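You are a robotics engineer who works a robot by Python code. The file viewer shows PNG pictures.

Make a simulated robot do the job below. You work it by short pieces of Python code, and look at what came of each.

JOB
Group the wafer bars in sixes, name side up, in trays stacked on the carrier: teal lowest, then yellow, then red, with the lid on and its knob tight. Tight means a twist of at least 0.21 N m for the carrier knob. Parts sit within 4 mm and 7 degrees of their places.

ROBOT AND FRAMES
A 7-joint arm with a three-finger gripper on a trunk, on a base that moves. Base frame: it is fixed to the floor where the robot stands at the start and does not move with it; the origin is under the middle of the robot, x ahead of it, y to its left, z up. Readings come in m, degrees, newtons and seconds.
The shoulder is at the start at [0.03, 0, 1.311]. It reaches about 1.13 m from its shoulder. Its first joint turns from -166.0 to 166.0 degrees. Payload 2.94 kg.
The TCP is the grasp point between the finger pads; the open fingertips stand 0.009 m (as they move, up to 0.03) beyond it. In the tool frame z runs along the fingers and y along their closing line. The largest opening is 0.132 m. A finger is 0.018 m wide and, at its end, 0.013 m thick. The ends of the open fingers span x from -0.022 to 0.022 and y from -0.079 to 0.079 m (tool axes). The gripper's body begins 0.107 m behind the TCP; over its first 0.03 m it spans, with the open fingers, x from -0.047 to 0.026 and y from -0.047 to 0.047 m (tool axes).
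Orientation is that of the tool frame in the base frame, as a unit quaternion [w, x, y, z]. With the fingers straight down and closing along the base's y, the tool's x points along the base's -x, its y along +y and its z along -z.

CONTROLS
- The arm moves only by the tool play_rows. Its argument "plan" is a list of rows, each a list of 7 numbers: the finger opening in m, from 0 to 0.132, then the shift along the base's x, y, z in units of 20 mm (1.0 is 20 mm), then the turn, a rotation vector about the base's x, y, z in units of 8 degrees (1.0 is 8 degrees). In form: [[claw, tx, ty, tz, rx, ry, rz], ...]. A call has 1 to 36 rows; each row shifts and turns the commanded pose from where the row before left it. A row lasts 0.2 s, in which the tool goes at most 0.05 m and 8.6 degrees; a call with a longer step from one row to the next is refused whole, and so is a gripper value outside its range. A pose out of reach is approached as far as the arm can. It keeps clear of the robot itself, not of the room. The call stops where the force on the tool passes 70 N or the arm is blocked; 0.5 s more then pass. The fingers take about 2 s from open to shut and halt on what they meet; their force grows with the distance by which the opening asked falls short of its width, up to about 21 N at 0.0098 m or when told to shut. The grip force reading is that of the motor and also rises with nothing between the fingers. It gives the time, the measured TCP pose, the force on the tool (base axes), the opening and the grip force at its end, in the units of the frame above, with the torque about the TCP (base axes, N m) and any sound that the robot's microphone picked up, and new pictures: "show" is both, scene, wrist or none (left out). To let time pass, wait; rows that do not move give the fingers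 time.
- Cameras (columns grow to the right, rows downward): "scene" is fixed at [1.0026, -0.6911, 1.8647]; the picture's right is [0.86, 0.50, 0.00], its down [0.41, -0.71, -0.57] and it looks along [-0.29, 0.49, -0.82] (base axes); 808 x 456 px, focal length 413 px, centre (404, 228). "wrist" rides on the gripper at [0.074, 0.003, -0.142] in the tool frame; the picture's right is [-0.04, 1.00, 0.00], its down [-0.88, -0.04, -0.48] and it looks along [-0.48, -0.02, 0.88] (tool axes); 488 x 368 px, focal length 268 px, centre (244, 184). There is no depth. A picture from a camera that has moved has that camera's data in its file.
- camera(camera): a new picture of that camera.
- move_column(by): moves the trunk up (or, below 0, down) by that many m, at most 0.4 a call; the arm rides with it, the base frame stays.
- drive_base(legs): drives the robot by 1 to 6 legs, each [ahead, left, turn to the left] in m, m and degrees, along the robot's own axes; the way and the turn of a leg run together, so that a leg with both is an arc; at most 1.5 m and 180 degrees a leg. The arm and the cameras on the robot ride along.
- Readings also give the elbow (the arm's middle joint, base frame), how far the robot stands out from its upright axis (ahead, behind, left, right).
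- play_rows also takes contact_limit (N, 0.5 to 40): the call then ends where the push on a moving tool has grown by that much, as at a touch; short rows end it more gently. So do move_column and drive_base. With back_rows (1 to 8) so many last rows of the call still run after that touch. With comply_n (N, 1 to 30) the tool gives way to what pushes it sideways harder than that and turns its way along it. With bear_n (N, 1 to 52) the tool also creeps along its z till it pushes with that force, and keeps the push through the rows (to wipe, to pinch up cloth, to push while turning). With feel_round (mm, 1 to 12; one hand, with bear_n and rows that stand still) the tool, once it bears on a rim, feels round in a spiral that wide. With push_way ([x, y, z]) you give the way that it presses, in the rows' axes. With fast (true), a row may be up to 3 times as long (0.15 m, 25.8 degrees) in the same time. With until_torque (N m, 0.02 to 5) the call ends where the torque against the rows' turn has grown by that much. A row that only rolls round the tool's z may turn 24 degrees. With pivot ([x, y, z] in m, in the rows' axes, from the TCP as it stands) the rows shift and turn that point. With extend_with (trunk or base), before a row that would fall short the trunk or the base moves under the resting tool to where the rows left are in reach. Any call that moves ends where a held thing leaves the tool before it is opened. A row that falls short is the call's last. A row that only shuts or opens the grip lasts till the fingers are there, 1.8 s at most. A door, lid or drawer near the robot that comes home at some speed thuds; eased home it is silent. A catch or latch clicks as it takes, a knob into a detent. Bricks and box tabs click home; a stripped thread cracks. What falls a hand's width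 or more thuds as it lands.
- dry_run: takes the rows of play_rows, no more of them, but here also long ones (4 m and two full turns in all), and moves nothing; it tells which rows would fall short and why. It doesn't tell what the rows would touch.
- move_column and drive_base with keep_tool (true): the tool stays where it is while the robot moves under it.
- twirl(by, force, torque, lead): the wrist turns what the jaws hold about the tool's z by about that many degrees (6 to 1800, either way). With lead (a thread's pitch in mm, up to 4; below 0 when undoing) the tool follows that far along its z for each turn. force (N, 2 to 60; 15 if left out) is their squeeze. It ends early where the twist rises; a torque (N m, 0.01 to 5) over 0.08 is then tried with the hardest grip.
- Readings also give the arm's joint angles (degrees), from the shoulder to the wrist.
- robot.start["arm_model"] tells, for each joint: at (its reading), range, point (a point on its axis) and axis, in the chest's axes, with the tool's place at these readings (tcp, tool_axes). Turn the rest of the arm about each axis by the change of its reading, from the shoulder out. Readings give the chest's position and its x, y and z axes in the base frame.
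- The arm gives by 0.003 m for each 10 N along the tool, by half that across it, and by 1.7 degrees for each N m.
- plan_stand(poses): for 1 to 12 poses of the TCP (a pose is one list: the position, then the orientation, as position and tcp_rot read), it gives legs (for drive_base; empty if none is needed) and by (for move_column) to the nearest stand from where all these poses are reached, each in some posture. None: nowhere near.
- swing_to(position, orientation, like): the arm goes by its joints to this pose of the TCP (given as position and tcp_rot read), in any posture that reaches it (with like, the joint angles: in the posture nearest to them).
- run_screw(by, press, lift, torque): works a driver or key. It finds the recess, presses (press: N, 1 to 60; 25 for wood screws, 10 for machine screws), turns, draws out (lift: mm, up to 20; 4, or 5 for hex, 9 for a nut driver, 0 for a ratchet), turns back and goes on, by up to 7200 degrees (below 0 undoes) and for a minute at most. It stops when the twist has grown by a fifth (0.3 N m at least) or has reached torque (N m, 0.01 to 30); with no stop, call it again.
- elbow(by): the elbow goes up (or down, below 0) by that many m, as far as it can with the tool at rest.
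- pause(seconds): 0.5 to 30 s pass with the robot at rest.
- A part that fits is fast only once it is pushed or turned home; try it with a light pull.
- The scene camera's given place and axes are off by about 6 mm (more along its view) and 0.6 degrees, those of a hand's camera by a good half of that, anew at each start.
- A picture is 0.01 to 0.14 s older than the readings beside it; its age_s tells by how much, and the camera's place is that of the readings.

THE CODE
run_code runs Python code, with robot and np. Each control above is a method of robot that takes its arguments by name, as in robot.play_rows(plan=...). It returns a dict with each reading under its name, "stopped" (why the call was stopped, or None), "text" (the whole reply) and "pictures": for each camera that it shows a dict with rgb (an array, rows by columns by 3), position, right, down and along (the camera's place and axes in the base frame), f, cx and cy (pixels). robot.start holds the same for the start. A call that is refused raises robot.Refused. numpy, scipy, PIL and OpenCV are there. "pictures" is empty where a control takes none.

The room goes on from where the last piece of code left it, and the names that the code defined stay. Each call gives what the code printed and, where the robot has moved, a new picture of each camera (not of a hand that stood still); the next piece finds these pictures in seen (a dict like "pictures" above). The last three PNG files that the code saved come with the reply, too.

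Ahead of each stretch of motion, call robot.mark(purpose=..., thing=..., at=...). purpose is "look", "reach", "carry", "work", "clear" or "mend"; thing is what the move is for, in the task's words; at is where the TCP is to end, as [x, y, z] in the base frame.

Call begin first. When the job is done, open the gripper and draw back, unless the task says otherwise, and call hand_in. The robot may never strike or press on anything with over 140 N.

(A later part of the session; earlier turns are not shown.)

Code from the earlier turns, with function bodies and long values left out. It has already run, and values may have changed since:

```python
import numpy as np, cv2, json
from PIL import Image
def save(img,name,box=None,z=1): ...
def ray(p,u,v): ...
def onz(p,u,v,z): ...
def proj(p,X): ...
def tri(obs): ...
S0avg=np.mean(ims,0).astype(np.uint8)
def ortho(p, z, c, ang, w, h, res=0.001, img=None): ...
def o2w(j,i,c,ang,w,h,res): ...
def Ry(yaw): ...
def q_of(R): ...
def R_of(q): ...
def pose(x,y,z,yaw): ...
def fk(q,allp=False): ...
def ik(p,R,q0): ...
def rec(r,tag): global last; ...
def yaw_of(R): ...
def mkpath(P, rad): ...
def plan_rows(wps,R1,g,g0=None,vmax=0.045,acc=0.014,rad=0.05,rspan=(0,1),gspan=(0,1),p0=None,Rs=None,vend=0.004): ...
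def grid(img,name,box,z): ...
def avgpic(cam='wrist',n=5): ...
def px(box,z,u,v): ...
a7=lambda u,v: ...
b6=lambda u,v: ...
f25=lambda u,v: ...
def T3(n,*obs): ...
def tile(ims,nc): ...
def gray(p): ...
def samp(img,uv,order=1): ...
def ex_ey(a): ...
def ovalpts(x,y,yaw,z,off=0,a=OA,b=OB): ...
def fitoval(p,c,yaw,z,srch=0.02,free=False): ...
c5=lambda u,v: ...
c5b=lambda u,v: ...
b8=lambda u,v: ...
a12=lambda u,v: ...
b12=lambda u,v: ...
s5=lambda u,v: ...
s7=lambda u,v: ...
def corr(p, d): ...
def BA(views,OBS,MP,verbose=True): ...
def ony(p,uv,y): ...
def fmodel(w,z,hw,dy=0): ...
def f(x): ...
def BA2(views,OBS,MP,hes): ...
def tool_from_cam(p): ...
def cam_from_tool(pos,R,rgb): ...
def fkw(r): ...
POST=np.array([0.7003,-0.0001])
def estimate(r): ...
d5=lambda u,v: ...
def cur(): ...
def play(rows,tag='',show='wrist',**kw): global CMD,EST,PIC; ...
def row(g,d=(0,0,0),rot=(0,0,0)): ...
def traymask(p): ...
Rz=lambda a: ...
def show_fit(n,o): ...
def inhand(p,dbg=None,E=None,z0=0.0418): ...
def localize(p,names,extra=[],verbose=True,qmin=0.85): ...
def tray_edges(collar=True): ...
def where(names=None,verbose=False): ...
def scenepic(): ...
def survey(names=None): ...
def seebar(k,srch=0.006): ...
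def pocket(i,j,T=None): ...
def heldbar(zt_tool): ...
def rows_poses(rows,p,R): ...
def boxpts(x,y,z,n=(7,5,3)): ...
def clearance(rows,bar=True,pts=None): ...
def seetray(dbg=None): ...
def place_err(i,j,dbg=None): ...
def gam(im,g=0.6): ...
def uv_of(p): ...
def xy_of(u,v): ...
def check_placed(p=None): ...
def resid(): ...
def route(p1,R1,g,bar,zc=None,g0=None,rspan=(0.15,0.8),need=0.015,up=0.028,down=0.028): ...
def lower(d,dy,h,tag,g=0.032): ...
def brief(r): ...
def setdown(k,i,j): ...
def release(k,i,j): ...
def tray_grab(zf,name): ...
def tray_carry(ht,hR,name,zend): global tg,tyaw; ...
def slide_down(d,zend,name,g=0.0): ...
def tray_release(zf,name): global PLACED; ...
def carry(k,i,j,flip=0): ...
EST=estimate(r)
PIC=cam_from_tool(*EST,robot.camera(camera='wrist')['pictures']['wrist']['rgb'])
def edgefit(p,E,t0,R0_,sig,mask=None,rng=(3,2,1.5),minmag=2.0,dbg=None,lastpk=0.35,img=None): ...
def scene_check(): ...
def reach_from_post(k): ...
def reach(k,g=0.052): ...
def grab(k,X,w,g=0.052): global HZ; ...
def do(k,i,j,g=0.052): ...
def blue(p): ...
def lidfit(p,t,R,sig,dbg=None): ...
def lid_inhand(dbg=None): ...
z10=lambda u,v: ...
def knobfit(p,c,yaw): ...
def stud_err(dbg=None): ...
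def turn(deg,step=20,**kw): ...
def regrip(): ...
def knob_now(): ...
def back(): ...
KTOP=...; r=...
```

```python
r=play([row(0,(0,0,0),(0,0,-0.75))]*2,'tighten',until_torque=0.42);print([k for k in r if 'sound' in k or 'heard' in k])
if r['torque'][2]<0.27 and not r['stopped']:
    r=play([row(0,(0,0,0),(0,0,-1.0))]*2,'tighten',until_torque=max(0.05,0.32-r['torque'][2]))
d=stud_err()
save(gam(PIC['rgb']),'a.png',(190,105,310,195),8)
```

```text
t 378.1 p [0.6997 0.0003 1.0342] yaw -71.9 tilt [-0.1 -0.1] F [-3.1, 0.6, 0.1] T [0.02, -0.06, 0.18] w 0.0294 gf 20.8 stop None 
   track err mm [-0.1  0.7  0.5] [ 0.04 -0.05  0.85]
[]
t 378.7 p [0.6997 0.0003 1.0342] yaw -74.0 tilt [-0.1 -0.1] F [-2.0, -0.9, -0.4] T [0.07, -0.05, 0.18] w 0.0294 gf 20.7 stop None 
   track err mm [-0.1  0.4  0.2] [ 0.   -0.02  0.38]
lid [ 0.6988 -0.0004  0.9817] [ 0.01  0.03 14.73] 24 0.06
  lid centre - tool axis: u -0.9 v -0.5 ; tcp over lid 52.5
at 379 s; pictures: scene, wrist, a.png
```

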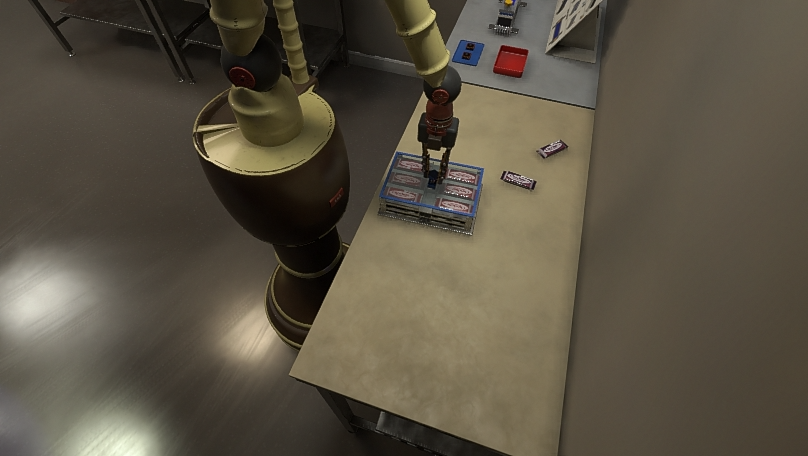

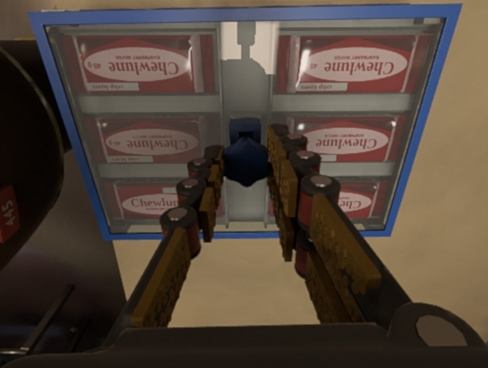

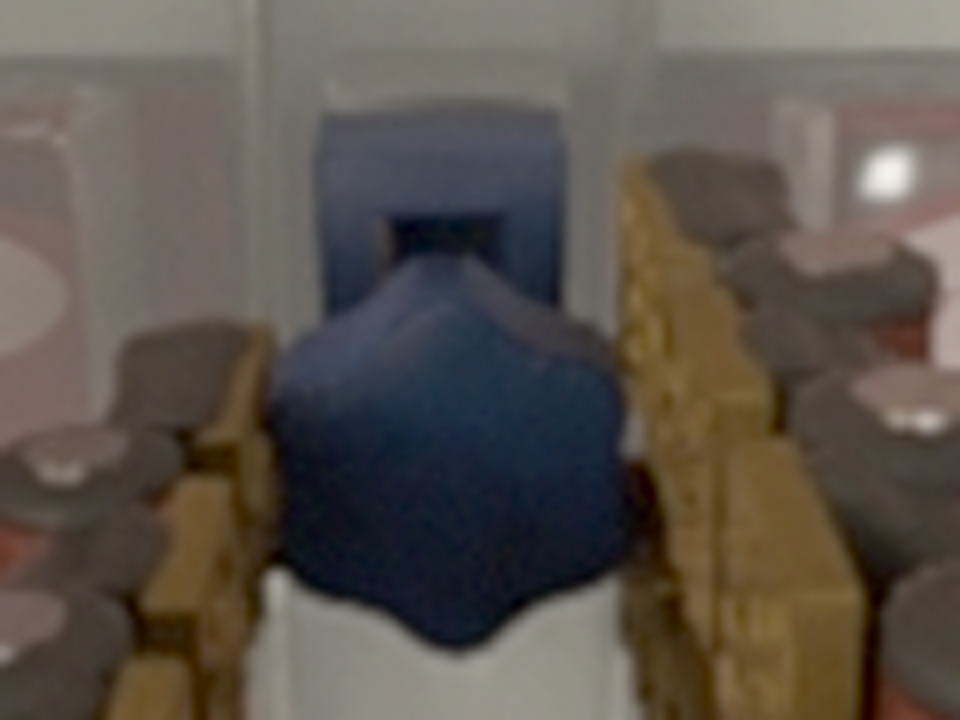

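```python
r=play([row(0,(0,0,0),(0,0,-2.0))]*8,'tighten',until_torque=0.13);print(r['text'].split('\n')[-1])
d=stud_err()
save(gam(PIC['rgb']),'a.png',(190,105,310,195),8)
```

```text
t 381.0 p [0.6998 0.0003 1.0342] yaw -87.6 tilt [-0.1  0.1] F [-1.8, -1.3, 0.2] T [0.01, -0.06, -0.06] w 0.0294 gf 20.7 stop stopped in row 8: the torque grew by the amount asked; the commanded p 
stopped in row 8: the torque grew by the amount asked; the commanded pose is now the measured one
lid [ 0.6995 -0.0001  0.9812] [  -0.1     0.04 -165.03] 21 0.14
  lid centre - tool axis: u -0.7 v -0.6 ; tcp over lid 52.6
at 381 s; pictures: scene, wrist, a.png
```

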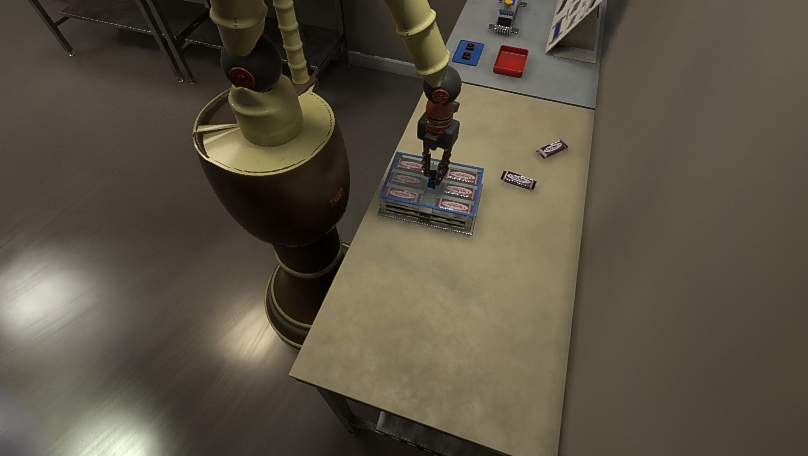

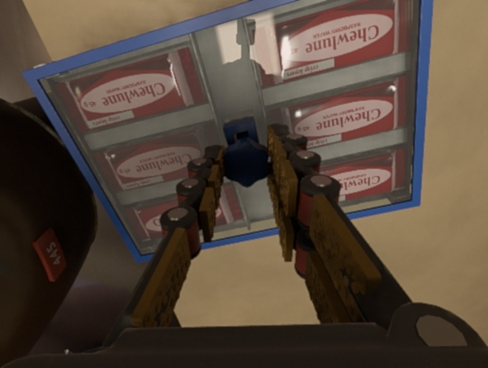

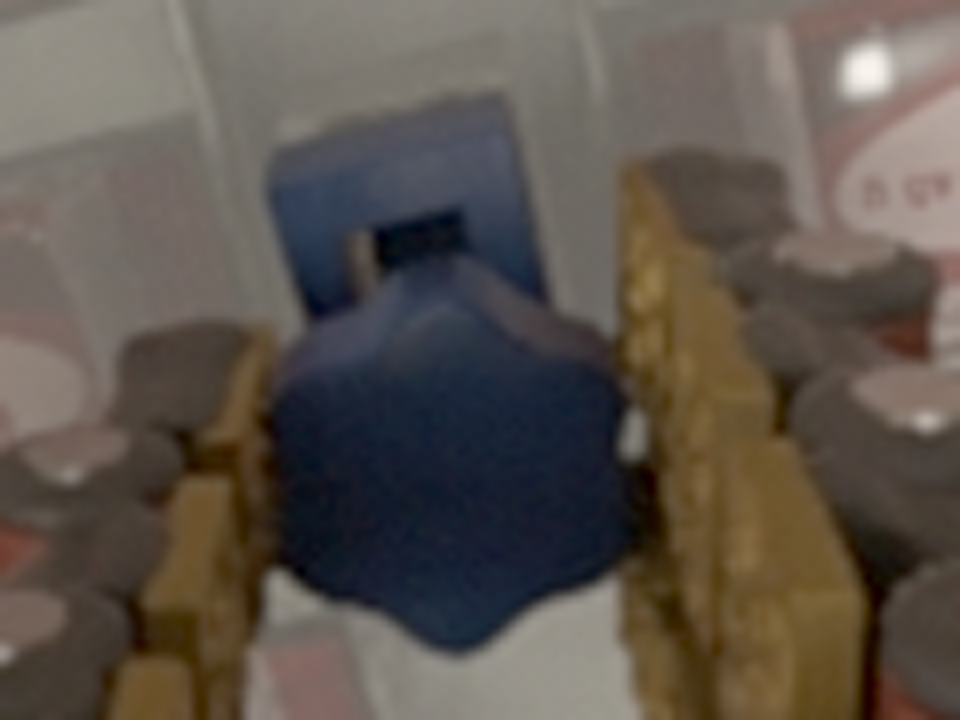

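```python
r=play([row(0,(0,0,0),(0,0,-0.9))]*2,'tighten check');print(r['text'])
d=stud_err()
```

```text
t 381.6 p [0.6998 0.0003 1.0342] yaw -88.5 tilt [-0.1 -0.1] F [-1.1, -1.6, 0.7] T [0.04, 0.03, 0.32] w 0.0294 gf 21.3 stop None 
   track err mm [-0.2 -0.3 -0.1] [-0.09  0.05  0.78]
time: 381.6
position: [0.6998, 0.0003, 1.0342]
tcp_rot: [0.0, 0.698, 0.716, -0.001]
ft_force: [-1.1, -1.6, 0.7]
torque: [0.04, 0.03, 0.32]
grip_width: 0.0294
grip_force: 21.3
joint angles: [-21.2, 4.9, 41.4, 108.6, 0.1, 24.9, 109.6]
elbow: [0.4989, -0.0786, 1.6621]
joints allow a turn about the tool's z of: [60.0, -280.0]
trunk travel left (down, up): [-0.378, 0.162]
robot x, y, heading: [0.2733, -0.1536, 0.0]
stands out: [0.49, 0.3, 0.276, 0.27]
chest position: [0.2766, -0.1527, 1.3118]
chest axes: [[1.0, 0.0005, -0.0034], [-0.0005, 1.0, -0.002], [0.0034, 0.002, 1.0]]
lid [ 0.6991 -0.0005  0.9811] [  -0.04    0.09 -165.21] 22 0.15
  lid centre - tool axis: u -1.0 v -0.6 ; tcp over lid 52.6
at 382 s; pictures: scene, wrist
```

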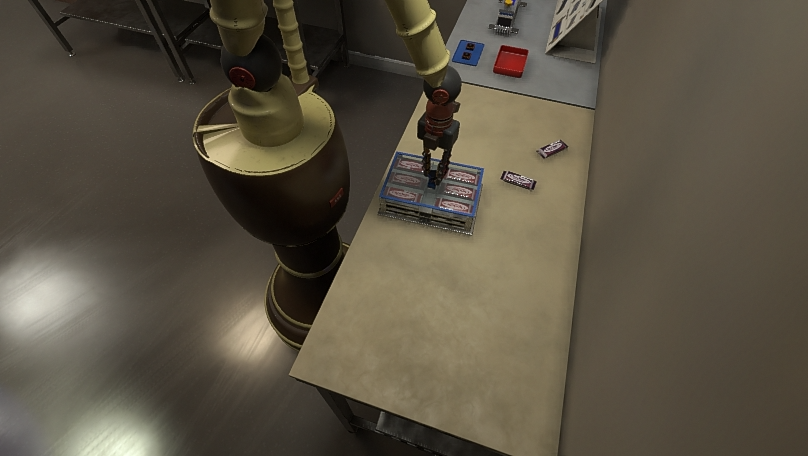

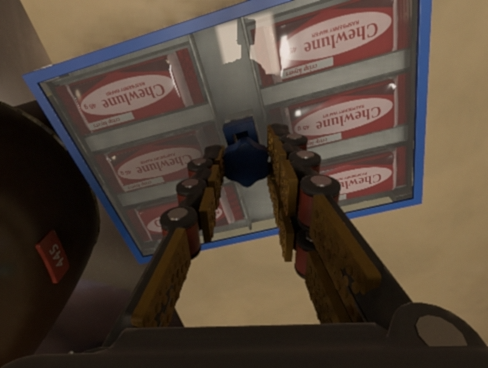

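```python
robot.mark(purpose='clear',thing='carrier knob',at=[0.68,0.02,1.21])
r=play([row(0.045)],'k release',show=None)
p0=cur()[0]
r=play(plan_rows([(p0[0],p0[1],1.10),(0.68,0.02,1.21)],cur()[1],0.132,acc=0.008),'final',show='both');print(r['text'])
pp,_=avgpic(n=5);PIC['rgb']=pp['rgb'];PIC.pop('_g',None)
o_=lidfit(PIC,np.r_[POST,0.9813],Rz(14.8),[2,2,1,.3,.3,.5]);check_placed()
sp=scenepic();save(sp['rgb'],'b.png',(360,130,580,250),6);survey(['p1'])
save(PIC['rgb'],'a.png',(130,40,360,200),5)
df=np.abs(sp['rgb'].astype(int)-S0avg.astype(int)).max(-1);print(df[135:162,533:572].max(),df[10:80,440:600].mean())
```

```text
t 382.7 p [0.7002 0.0002 1.0341] yaw -89.0 tilt [-0.1 -0.1] F [-0.2, 0.6, 0.4] T [-0.02, 0.0, -0.03] w 0.045 gf 0.0 stop None {'mean force': [-0.77, -0.61, -0.45]}
   track err mm [ 0.2 -0.3  0.3] [-0.1   0.04  0.01]
t 385.0 p [0.6814 0.021  1.2095] yaw -89.0 tilt [-0.1 -0.1] F [1.0, 0.2, -0.3] T [0.03, -0.04, -0.02] w 0.1321 gf 0.0 stop None 
   track err mm [ 1.1  0.7 -0.5] [-0.07  0.08  0.  ]
time: 385.0
position: [0.6814, 0.021, 1.2095]
tcp_rot: [0.0, 0.701, 0.713, -0.001]
ft_force: [1.0, 0.2, -0.3]
torque: [0.03, -0.04, -0.02]
grip_width: 0.1321
grip_force: 0.0
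joint angles: [-24.8, -9.2, 29.6, 112.2, 0.1, 47.4, 113.8]
elbow: [0.3787, -0.1195, 1.7299]
joints allow a turn about the tool's z of: [50.0, -280.0]
trunk travel left (down, up): [-0.378, 0.162]
robot x, y, heading: [0.2733, -0.1536, 0.0]
stands out: [0.497, 0.3, 0.276, 0.27]
chest position: [0.2769, -0.1525, 1.3134]
chest axes: [[1.0, 0.0004, -0.0026], [-0.0004, 1.0, -0.0019], [0.0026, 0.0019, 1.0]]
lid [ 0.6997 -0.0009  0.981 ] [ 0.15 -0.05 14.89] 32 0.08
  tray [ 0.7013 -0.0001  0.9621] [-0.02  0.02 14.31] 26 0.34
   pocket -1 1 du dv -1.3 0.5 dyaw -0.0 q 0.92
   pocket -1 0 du dv -1.1 0.6 dyaw 0.0 q 0.93
   pocket -1 -1 du dv -1.0 -1.8 dyaw 0.2 q 0.96
   pocket 1 0 du dv 0.1 0.6 dyaw -0.2 q 0.86
   pocket 1 -1 du dv -0.5 -0.5 dyaw -0.5 q 0.96
   pocket 1 1 du dv -0.6 -0.5 dyaw -0.2 q 0.96
p1 [-0.1 -0.3] 0.7 0.85 | 
11 10.942767857142858
at 385 s; pictures: scene, wrist, b.png, a.png
```

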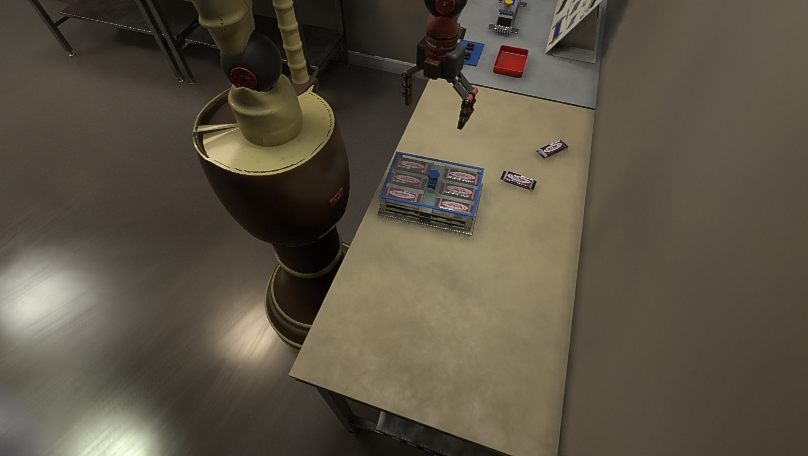

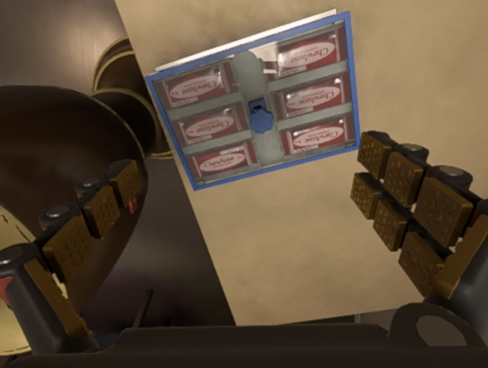

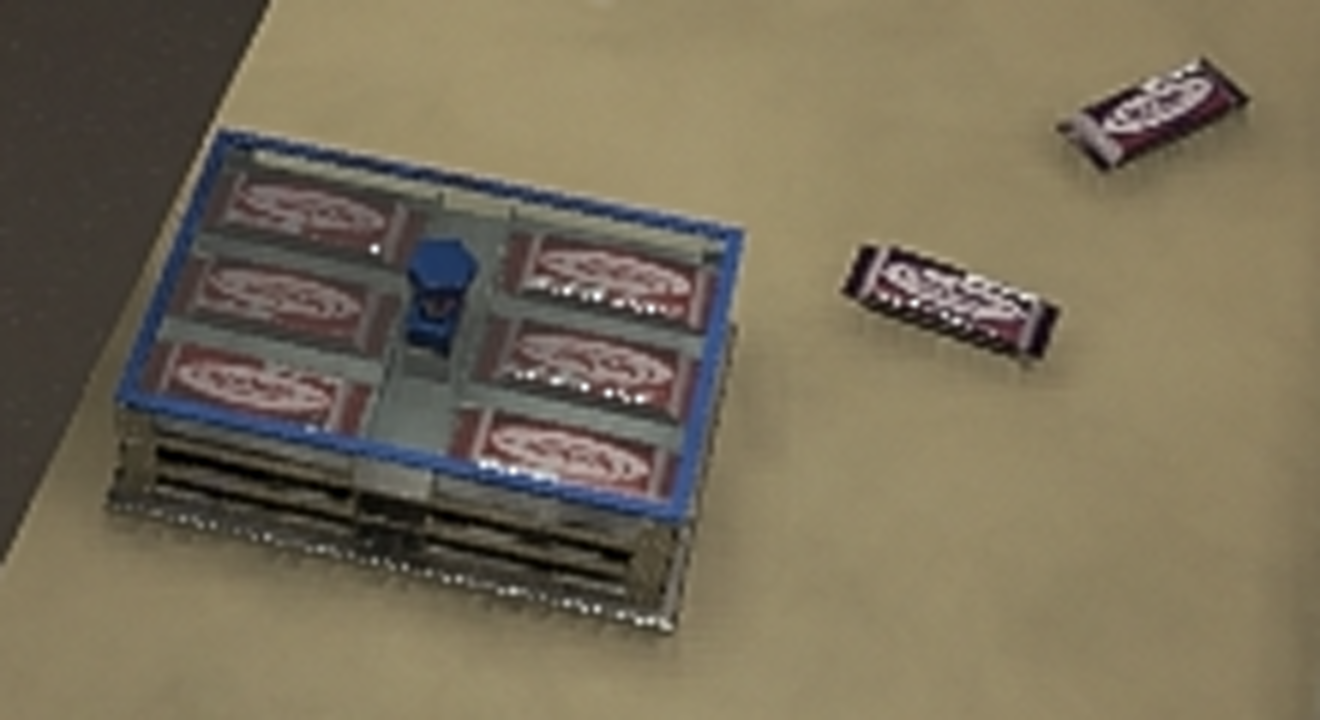

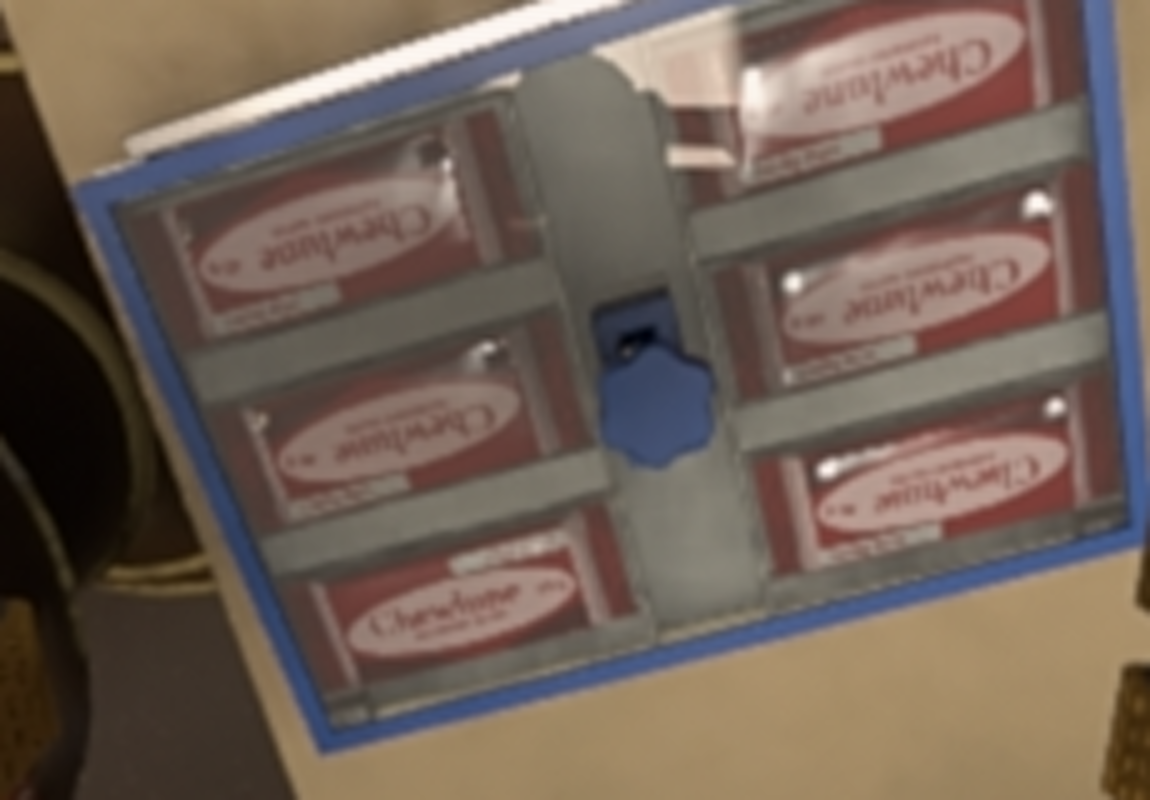

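Request:
hand_in()

```text
Handed in.
```

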